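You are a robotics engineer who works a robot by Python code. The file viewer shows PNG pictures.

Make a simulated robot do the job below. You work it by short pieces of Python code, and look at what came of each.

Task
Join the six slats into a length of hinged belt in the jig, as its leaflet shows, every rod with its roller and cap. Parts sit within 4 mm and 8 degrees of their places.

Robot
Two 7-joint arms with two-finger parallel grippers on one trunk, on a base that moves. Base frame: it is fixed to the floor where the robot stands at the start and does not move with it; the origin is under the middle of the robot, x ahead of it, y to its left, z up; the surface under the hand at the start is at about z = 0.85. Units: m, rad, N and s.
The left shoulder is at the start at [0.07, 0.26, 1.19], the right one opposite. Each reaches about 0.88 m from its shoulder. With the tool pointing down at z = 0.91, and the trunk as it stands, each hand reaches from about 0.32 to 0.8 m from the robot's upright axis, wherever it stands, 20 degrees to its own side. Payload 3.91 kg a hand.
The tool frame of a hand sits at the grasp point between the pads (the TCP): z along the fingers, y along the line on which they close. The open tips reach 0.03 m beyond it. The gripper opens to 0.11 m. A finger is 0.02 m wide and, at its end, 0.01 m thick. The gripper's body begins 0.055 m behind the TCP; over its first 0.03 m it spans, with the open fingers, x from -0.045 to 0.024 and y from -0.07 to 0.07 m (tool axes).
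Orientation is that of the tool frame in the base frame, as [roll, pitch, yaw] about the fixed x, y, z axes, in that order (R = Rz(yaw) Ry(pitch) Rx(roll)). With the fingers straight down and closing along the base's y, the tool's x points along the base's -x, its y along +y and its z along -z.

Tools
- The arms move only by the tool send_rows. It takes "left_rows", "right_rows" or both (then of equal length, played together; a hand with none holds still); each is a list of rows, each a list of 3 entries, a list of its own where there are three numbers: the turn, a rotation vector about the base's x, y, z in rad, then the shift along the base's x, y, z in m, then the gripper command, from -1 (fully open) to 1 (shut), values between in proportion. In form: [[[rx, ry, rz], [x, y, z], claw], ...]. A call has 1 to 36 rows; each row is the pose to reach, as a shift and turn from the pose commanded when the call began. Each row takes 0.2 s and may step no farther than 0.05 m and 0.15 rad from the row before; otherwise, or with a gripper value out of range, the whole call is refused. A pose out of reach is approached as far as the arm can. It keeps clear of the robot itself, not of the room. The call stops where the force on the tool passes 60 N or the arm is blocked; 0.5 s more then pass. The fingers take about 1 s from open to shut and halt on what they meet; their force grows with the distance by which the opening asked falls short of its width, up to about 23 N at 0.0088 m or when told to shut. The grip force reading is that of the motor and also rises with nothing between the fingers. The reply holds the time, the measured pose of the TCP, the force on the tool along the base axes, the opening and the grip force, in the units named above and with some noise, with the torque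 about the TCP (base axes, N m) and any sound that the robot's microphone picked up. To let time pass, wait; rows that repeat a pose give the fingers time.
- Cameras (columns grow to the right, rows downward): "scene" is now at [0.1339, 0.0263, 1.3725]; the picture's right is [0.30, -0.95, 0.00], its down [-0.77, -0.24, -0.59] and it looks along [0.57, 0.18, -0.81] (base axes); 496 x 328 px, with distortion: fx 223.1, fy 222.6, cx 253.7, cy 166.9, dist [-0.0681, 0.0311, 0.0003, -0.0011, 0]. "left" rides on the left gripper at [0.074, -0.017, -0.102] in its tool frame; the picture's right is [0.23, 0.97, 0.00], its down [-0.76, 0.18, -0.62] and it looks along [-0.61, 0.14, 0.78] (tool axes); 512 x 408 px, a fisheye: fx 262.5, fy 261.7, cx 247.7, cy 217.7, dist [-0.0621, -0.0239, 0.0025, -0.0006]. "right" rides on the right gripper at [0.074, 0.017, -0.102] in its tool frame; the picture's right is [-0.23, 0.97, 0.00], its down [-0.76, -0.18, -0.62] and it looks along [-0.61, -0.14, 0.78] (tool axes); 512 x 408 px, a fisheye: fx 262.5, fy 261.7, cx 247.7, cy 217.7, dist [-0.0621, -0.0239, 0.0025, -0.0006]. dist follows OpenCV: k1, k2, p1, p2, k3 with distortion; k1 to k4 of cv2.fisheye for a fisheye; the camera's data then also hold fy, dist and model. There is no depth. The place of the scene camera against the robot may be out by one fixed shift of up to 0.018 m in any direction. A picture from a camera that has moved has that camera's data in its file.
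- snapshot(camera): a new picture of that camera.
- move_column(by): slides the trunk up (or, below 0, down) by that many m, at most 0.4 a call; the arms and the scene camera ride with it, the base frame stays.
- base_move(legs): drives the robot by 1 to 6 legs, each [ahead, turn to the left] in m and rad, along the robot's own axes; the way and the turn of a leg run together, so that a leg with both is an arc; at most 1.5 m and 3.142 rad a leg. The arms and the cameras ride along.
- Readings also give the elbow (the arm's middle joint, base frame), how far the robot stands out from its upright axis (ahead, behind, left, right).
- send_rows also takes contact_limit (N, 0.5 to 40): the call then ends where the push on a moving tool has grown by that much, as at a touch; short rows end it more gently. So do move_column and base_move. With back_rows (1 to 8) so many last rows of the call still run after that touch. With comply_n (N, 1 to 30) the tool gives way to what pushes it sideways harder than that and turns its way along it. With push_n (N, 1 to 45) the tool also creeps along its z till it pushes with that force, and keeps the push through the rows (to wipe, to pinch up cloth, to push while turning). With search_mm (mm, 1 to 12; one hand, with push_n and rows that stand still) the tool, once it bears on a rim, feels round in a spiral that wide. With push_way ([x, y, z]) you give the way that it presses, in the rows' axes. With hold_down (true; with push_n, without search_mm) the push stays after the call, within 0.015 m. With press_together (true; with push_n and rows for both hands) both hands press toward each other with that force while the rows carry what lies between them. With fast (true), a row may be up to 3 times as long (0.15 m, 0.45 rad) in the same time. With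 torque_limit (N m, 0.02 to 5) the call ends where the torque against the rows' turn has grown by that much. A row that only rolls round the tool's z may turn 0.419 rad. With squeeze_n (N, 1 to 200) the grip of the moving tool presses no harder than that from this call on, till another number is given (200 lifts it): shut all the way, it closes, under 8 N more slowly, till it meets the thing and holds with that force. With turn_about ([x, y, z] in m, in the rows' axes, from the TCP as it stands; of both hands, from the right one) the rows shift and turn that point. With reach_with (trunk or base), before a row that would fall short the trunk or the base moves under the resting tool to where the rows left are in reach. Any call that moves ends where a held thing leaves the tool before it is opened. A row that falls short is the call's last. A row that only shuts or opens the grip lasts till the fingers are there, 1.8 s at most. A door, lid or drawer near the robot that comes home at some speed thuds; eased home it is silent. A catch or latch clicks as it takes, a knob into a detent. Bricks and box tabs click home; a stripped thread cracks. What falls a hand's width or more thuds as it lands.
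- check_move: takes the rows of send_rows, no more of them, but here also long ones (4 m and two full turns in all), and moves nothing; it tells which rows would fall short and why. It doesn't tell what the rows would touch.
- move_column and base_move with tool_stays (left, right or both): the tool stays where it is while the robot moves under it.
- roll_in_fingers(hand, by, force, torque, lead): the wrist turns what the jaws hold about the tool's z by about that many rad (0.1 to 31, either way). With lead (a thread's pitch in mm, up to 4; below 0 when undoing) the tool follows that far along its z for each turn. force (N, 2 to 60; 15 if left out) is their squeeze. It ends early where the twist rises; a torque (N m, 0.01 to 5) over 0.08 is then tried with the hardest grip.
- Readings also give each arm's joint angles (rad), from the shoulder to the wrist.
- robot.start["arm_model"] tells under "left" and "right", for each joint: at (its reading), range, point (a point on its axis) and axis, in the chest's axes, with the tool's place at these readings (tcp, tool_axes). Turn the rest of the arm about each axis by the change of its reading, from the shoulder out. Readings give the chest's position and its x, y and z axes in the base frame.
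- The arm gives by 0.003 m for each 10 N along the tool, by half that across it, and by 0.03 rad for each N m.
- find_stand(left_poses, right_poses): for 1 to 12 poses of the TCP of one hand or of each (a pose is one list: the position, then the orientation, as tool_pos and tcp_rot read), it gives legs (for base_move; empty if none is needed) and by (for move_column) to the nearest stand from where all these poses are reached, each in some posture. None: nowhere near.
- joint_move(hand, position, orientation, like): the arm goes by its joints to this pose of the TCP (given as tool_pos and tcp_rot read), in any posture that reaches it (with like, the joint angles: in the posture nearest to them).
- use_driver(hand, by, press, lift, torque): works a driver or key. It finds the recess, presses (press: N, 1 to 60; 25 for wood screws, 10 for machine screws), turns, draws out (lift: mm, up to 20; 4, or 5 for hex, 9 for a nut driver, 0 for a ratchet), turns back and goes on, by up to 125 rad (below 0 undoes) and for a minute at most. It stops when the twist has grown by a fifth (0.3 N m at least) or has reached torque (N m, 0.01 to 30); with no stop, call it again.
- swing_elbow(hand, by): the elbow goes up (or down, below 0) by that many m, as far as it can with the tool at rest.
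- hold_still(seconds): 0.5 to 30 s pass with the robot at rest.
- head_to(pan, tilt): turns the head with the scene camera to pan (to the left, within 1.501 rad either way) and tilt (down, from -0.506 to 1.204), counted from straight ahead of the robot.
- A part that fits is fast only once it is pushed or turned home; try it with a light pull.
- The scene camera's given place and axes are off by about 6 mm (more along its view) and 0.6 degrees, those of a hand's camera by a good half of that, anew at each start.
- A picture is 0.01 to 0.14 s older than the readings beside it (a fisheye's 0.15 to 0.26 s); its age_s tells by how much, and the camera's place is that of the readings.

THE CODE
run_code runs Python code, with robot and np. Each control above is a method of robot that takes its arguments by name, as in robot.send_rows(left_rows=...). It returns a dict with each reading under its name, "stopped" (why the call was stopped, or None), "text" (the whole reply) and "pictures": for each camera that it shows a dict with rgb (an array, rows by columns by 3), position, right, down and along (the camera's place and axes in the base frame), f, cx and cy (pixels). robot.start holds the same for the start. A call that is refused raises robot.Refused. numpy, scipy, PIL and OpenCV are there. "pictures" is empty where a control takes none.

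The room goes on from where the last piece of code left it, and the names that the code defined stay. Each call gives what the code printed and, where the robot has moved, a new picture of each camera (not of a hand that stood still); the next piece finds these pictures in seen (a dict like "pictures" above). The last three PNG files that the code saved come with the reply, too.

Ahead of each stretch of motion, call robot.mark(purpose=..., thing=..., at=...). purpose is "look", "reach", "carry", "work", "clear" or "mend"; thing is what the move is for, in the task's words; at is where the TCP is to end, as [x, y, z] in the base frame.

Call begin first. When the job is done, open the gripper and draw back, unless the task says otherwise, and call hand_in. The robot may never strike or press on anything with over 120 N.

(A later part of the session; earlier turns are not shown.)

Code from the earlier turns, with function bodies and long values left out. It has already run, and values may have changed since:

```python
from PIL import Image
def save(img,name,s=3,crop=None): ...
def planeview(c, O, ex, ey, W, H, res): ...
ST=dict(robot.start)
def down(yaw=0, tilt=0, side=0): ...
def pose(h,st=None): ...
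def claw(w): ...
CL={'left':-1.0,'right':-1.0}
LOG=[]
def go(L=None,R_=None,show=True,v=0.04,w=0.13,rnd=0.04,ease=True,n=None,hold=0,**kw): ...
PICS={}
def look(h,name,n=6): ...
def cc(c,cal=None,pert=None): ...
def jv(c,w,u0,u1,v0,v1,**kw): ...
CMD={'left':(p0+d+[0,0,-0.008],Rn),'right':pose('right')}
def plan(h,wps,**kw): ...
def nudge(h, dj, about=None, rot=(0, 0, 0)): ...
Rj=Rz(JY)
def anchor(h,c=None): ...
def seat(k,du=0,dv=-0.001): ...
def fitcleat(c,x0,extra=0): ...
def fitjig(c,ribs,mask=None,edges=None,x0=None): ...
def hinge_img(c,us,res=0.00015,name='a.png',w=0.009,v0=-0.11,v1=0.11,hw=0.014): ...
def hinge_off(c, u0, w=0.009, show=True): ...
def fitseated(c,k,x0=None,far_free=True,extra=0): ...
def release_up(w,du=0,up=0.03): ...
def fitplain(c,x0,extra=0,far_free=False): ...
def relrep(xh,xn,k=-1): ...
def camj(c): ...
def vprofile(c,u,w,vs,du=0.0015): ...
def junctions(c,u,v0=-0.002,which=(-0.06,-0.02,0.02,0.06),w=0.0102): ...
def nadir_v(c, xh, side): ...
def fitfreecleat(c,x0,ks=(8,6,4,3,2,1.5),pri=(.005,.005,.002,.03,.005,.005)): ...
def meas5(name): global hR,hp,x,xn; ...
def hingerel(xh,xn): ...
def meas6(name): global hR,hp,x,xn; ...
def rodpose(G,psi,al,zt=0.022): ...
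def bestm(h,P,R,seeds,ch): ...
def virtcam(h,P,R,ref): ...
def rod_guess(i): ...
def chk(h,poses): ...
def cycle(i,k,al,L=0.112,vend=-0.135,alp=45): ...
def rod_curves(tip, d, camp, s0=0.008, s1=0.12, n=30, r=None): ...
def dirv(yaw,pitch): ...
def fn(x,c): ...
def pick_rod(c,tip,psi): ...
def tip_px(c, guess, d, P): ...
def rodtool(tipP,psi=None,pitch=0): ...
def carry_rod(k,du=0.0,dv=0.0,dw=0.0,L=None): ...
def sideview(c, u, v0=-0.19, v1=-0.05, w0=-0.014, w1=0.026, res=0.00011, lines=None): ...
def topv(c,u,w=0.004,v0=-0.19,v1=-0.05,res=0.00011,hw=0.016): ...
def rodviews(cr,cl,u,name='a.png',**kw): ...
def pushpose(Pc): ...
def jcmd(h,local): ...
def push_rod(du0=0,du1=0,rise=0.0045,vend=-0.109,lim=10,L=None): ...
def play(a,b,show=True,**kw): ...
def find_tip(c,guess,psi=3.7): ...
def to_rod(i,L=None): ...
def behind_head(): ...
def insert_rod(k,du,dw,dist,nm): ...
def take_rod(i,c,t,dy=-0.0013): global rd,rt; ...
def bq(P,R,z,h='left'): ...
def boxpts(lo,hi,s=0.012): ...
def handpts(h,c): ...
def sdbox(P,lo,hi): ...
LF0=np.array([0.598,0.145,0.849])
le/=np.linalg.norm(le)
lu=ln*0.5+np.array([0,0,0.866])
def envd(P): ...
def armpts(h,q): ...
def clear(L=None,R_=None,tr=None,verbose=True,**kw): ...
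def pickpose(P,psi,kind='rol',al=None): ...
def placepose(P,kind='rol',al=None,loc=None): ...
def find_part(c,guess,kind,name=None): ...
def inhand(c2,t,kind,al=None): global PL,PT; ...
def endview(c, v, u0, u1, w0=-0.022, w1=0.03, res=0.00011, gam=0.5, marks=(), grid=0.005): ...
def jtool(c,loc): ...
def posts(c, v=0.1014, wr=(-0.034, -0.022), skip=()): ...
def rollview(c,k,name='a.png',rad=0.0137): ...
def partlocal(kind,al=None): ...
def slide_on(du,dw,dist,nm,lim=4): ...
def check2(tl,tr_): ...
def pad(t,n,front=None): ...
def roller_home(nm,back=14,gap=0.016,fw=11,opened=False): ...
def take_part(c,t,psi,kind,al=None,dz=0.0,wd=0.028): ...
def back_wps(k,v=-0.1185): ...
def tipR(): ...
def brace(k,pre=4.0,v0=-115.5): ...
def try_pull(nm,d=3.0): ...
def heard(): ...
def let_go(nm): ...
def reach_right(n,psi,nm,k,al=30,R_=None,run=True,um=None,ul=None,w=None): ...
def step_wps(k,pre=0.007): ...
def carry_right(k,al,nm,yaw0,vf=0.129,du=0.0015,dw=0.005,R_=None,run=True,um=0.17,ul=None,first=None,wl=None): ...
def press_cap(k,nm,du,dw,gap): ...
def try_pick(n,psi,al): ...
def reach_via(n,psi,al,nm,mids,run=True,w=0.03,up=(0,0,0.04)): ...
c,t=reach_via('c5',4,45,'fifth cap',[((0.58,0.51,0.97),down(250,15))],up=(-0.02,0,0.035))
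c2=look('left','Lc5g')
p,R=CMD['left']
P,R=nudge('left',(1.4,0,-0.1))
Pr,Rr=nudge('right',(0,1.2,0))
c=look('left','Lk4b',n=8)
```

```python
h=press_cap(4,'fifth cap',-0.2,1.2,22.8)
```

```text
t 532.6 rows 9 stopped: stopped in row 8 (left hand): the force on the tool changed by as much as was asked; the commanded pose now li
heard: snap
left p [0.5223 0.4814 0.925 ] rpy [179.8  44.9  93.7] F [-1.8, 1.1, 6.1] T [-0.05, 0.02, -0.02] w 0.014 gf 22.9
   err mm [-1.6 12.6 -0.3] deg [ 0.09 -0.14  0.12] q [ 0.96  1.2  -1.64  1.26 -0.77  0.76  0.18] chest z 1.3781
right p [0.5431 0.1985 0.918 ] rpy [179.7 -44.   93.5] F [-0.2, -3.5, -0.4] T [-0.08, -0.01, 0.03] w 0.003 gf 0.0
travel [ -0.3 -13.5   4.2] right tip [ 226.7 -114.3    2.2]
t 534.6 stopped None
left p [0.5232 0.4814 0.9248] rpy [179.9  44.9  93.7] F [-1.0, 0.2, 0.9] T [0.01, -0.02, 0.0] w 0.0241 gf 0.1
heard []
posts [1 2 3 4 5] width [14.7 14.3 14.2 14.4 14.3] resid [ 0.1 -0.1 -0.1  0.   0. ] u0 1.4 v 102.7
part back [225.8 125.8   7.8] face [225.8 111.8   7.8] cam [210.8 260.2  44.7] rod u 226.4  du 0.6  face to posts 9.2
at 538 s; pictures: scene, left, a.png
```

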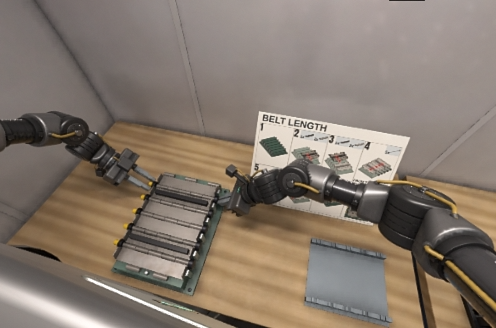

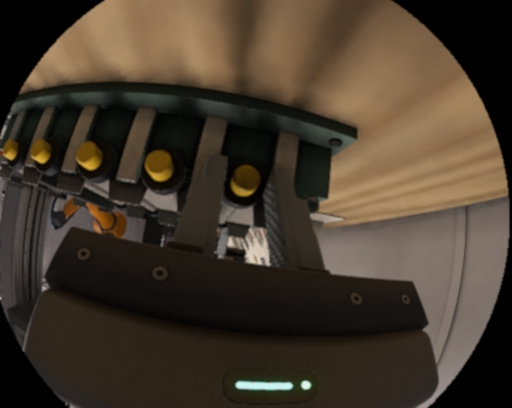

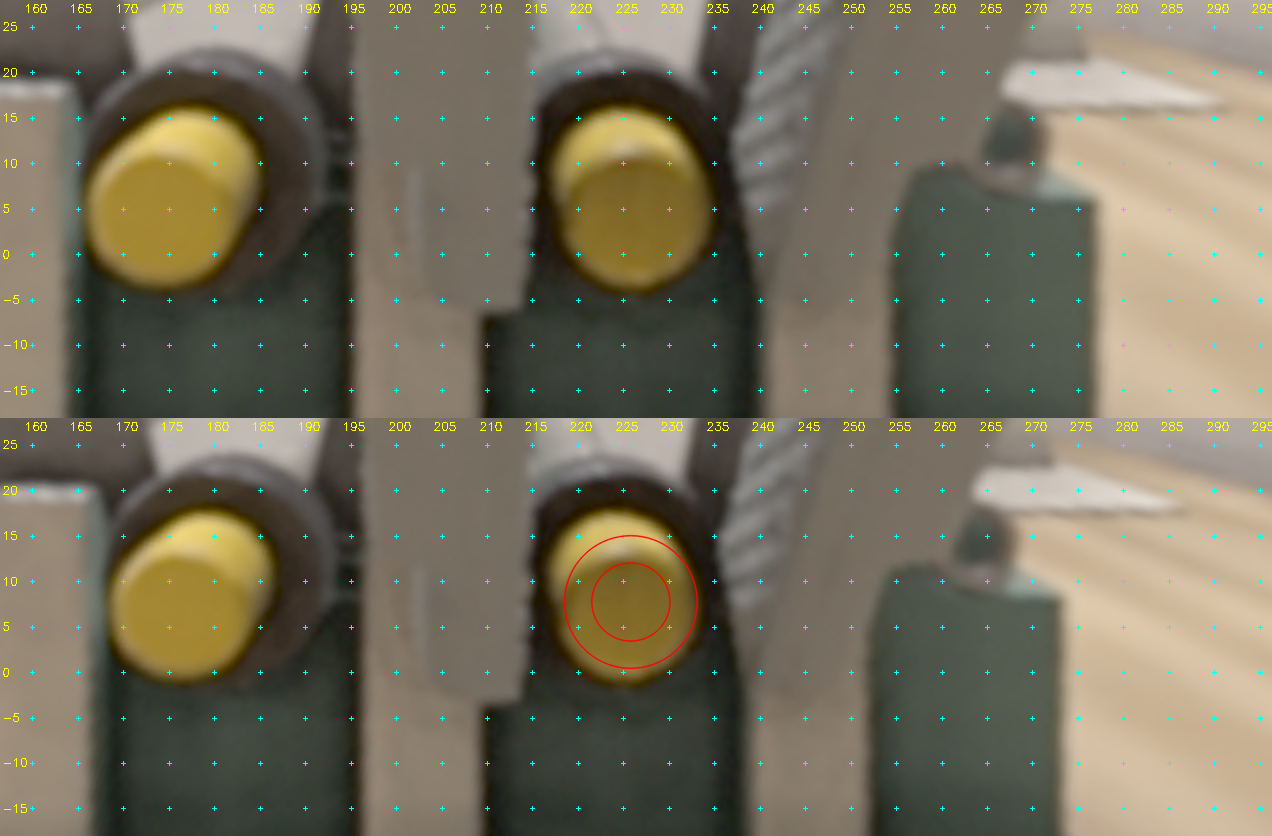

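```python
anchor('left'); CMD['right']=pose('right'); p0,R0=CMD['left']; pr,Rr=CMD['right']
EL=np.array([0.385,0.545,0.99]); ER=np.array([0.435,0.07,0.985])
wl=[(p0+Rj@[0,0.03,0.01],R0,claw(0.026)),(np.array([0.46,0.55,0.975]),down(240,15),claw(0.06)),(EL,down(190,-15),-1.0)]
wr=[(pr+Rj@[-0.003,-0.025,0.008],Rr,CL['right']),(np.array([0.47,0.11,0.96]),down(273.7,-42),claw(0.04)),(ER,down(273.7,-40),-1.0)]
tl=plan('left',wl,rnd=0.025,w=0.14); tr_=plan('right',wr,rnd=0.02,v=0.025); n=max(len(tl),len(tr_)); tl=pad(tl,n); tr_=pad(tr_,n)
clear(tr=(tl,tr_))
if check2(tl,tr_):
    robot.mark(purpose='clear',thing='the finished belt',at=EL.tolist())
    play(tl+[tl[-1]]*2,tr_+[tr_[-1]]*2); print(heard())
    cl=look('left','Lfin',n=10); cr=look('right','Rfin',n=10); cs=look('scene','Sfin',n=10)
    a=jv(cl,0.006,-0.04,0.29,0.04,0.15,res=0.00033); b=jv(cr,0.006,-0.04,0.29,-0.15,0.05,res=0.00033)
    Image.fromarray(np.hstack([a,b])).save('a.png'); save(cs['rgb'],'b.png',6,(90,150,260,310))
```

```text
16 rows; tight: left finger-jig -1@0, right finger-jig 5@0, right body-leaflet 21@0
  left q end [ 0.78  1.73 -1.54  2.19 -0.61 -0.43 -1.14] min margin [1.76 0.84 0.89 0.33 0.28 1.23 1.86] max step 0.15
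  right q end [ 0.98  0.28 -1.58  2.04 -0.86 -0.53 -1.87] min margin [1.96 0.37 0.9  0.47 0.61 1.48 0.83] max step 0.12
every row is in reach
t 545.9 rows 18 stopped: None
left p [0.3852 0.5446 0.9883] rpy [-179.9  -15.3   10.2] F [1.3, 0.4, 0.1] T [0.0, -0.01, 0.01] w 0.1082 gf 0.1
   err mm [ 0.2 -0.4 -1.7] deg [ 0.19 -0.27  0.24] q [ 1.18  1.75 -1.86  2.2  -0.71 -0.44 -1.15] chest z 1.3724
right p [0.4342 0.0711 0.9843] rpy [-179.8  -40.4   93.5] F [-0.9, -0.1, 1.1] T [-0.01, -0.01, -0.02] w 0.1099 gf 0.0
   err mm [-0.8  1.1 -0.7] deg [ 0.38  0.18 -0.06] q [ 1.04  0.28 -1.66  2.05 -0.78 -0.52 -1.84] chest z 1.3724
[]
at 546 s; pictures: scene, right, left, a.png, b.png
```

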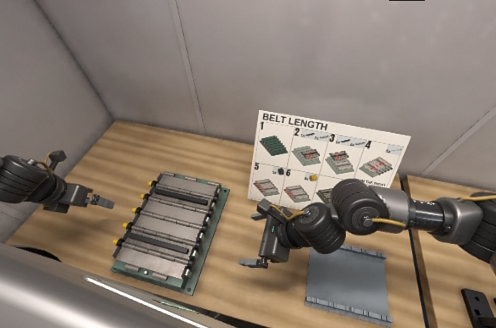

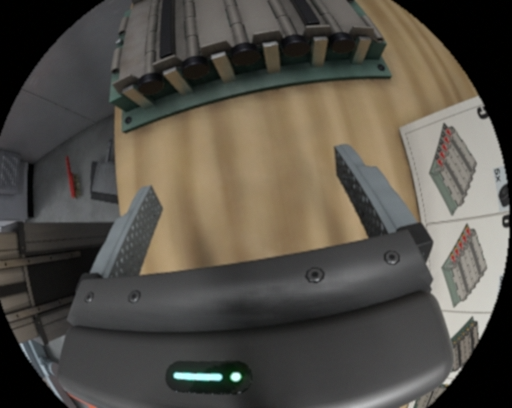

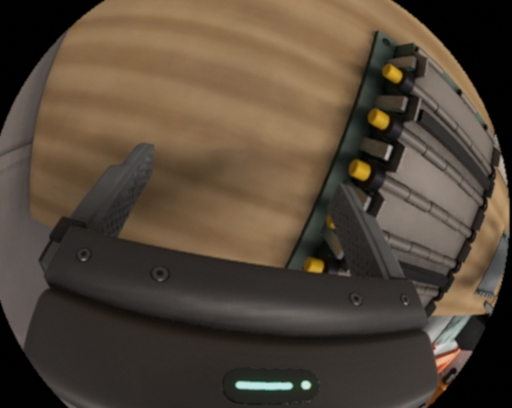

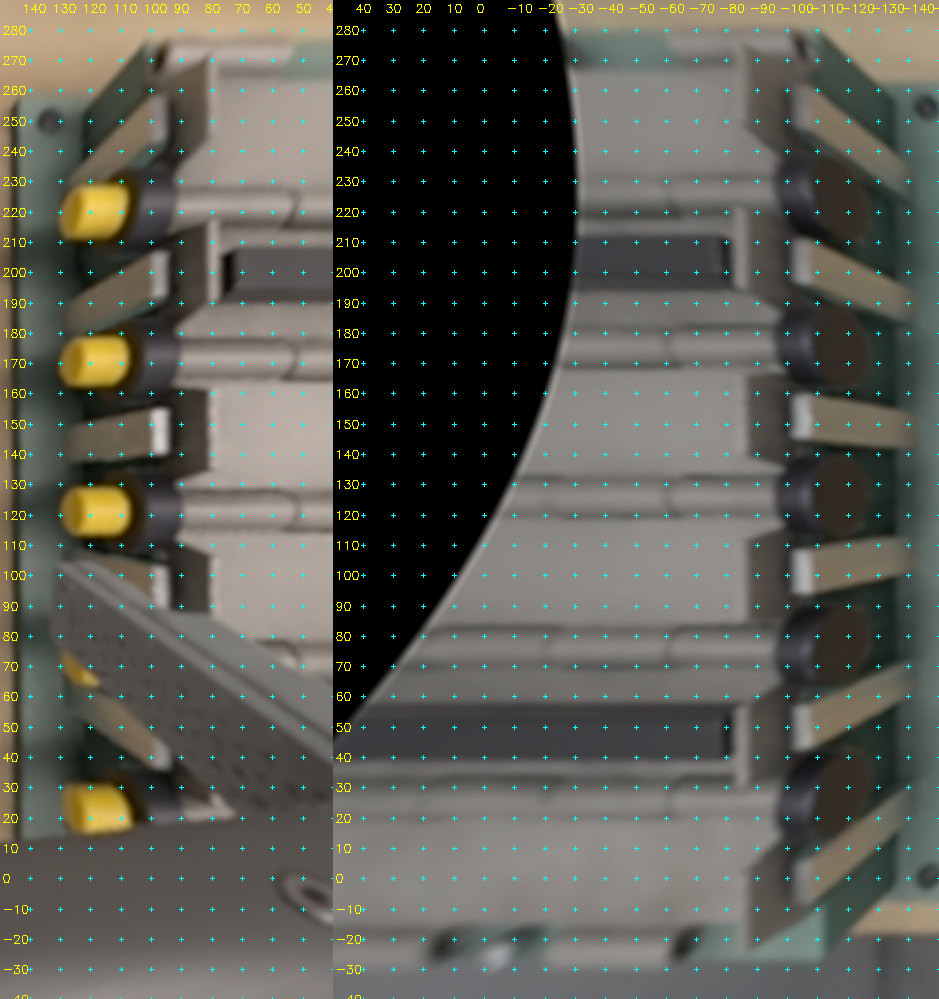

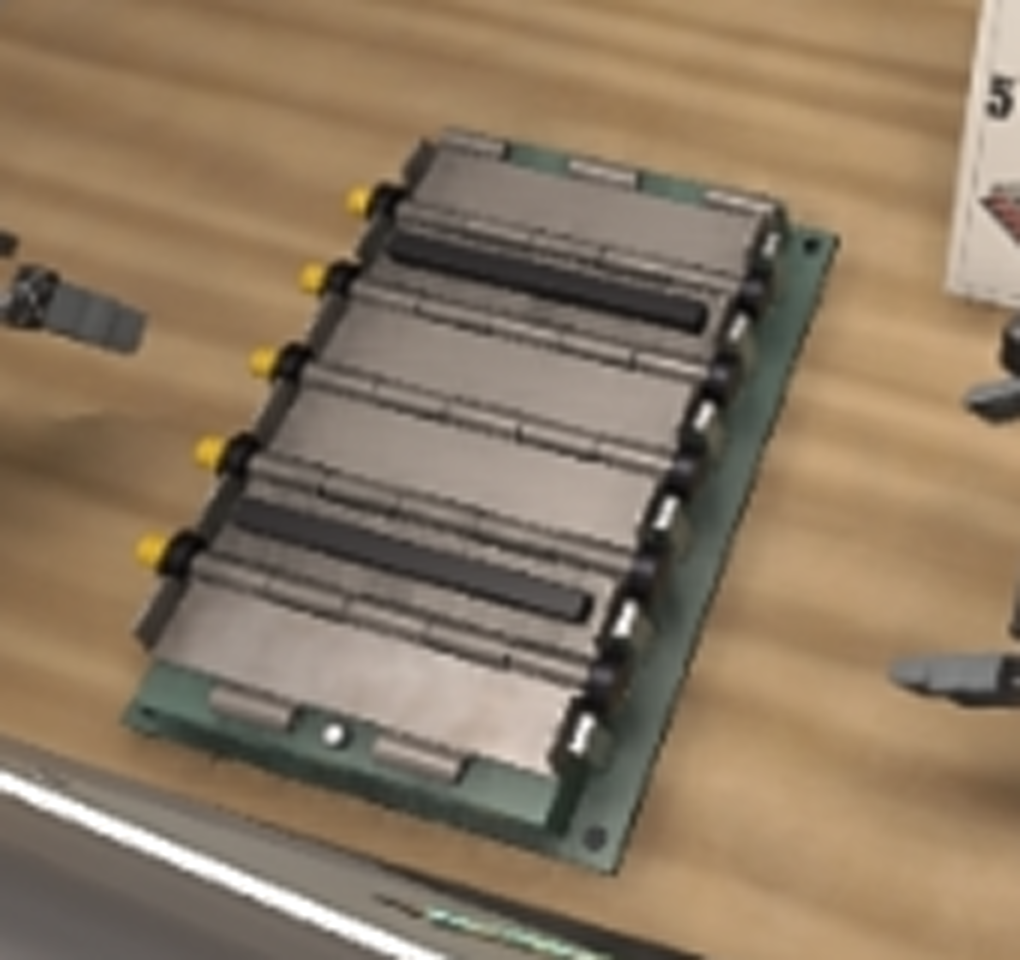

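```python
print([(l.get('clock'),l.get('heard')) for l in LOG if l.get('heard')])
o=cc(PICS['Lr3h']); im=planeview(o,LF0+le*0.21+lu*0.13,le,-lu,0.22,0.13,0.00025)
Image.fromarray(np.clip(im,0,255).astype(np.uint8)).save('a.png')
o=cc(PICS['S_rods']); im=planeview(o,LF0+lu*0.31,le,-lu,0.43,0.31,0.0005); o2=cc(cs); im2=planeview(o2,LF0+lu*0.31,le,-lu,0.43,0.31,0.0005)
Image.fromarray(np.clip(np.vstack([im,im2]),0,255).astype(np.uint8)).save('b.png')
```

```text
[(388.6, 'snap'), (393.3, 'pop'), (408.0, 'snap'), (441.5, 'snap'), (466.0, 'snap'), (490.9, 'snap'), (532.6, 'snap')]
at 546 s; pictures: a.png, b.png
```

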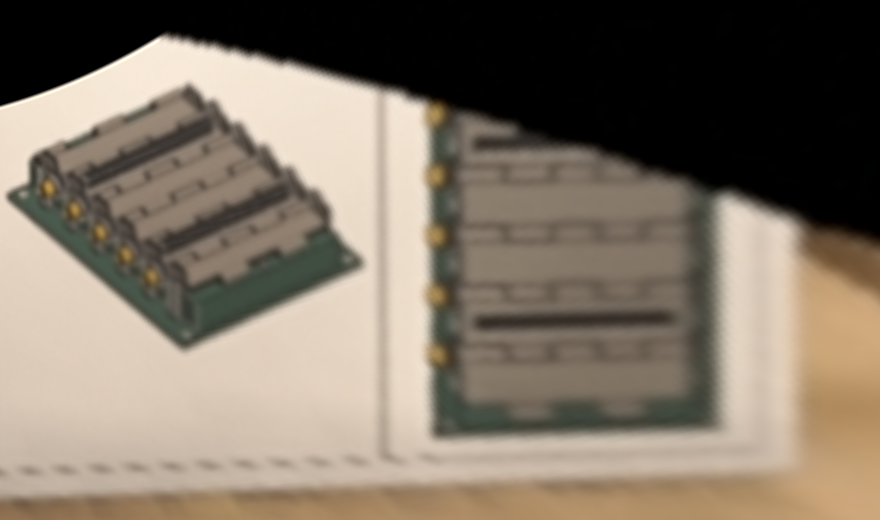

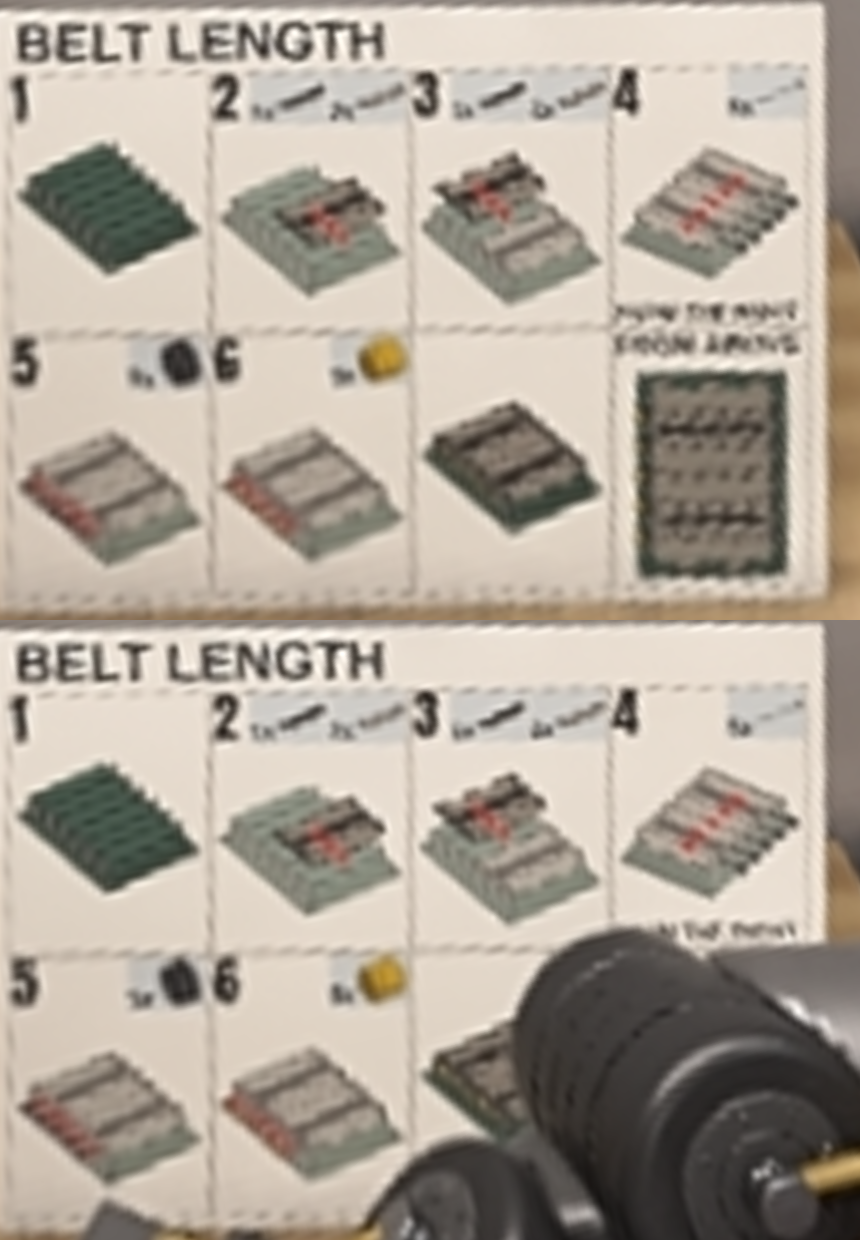

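Request:
hand_in()

```text
Handed in.
```

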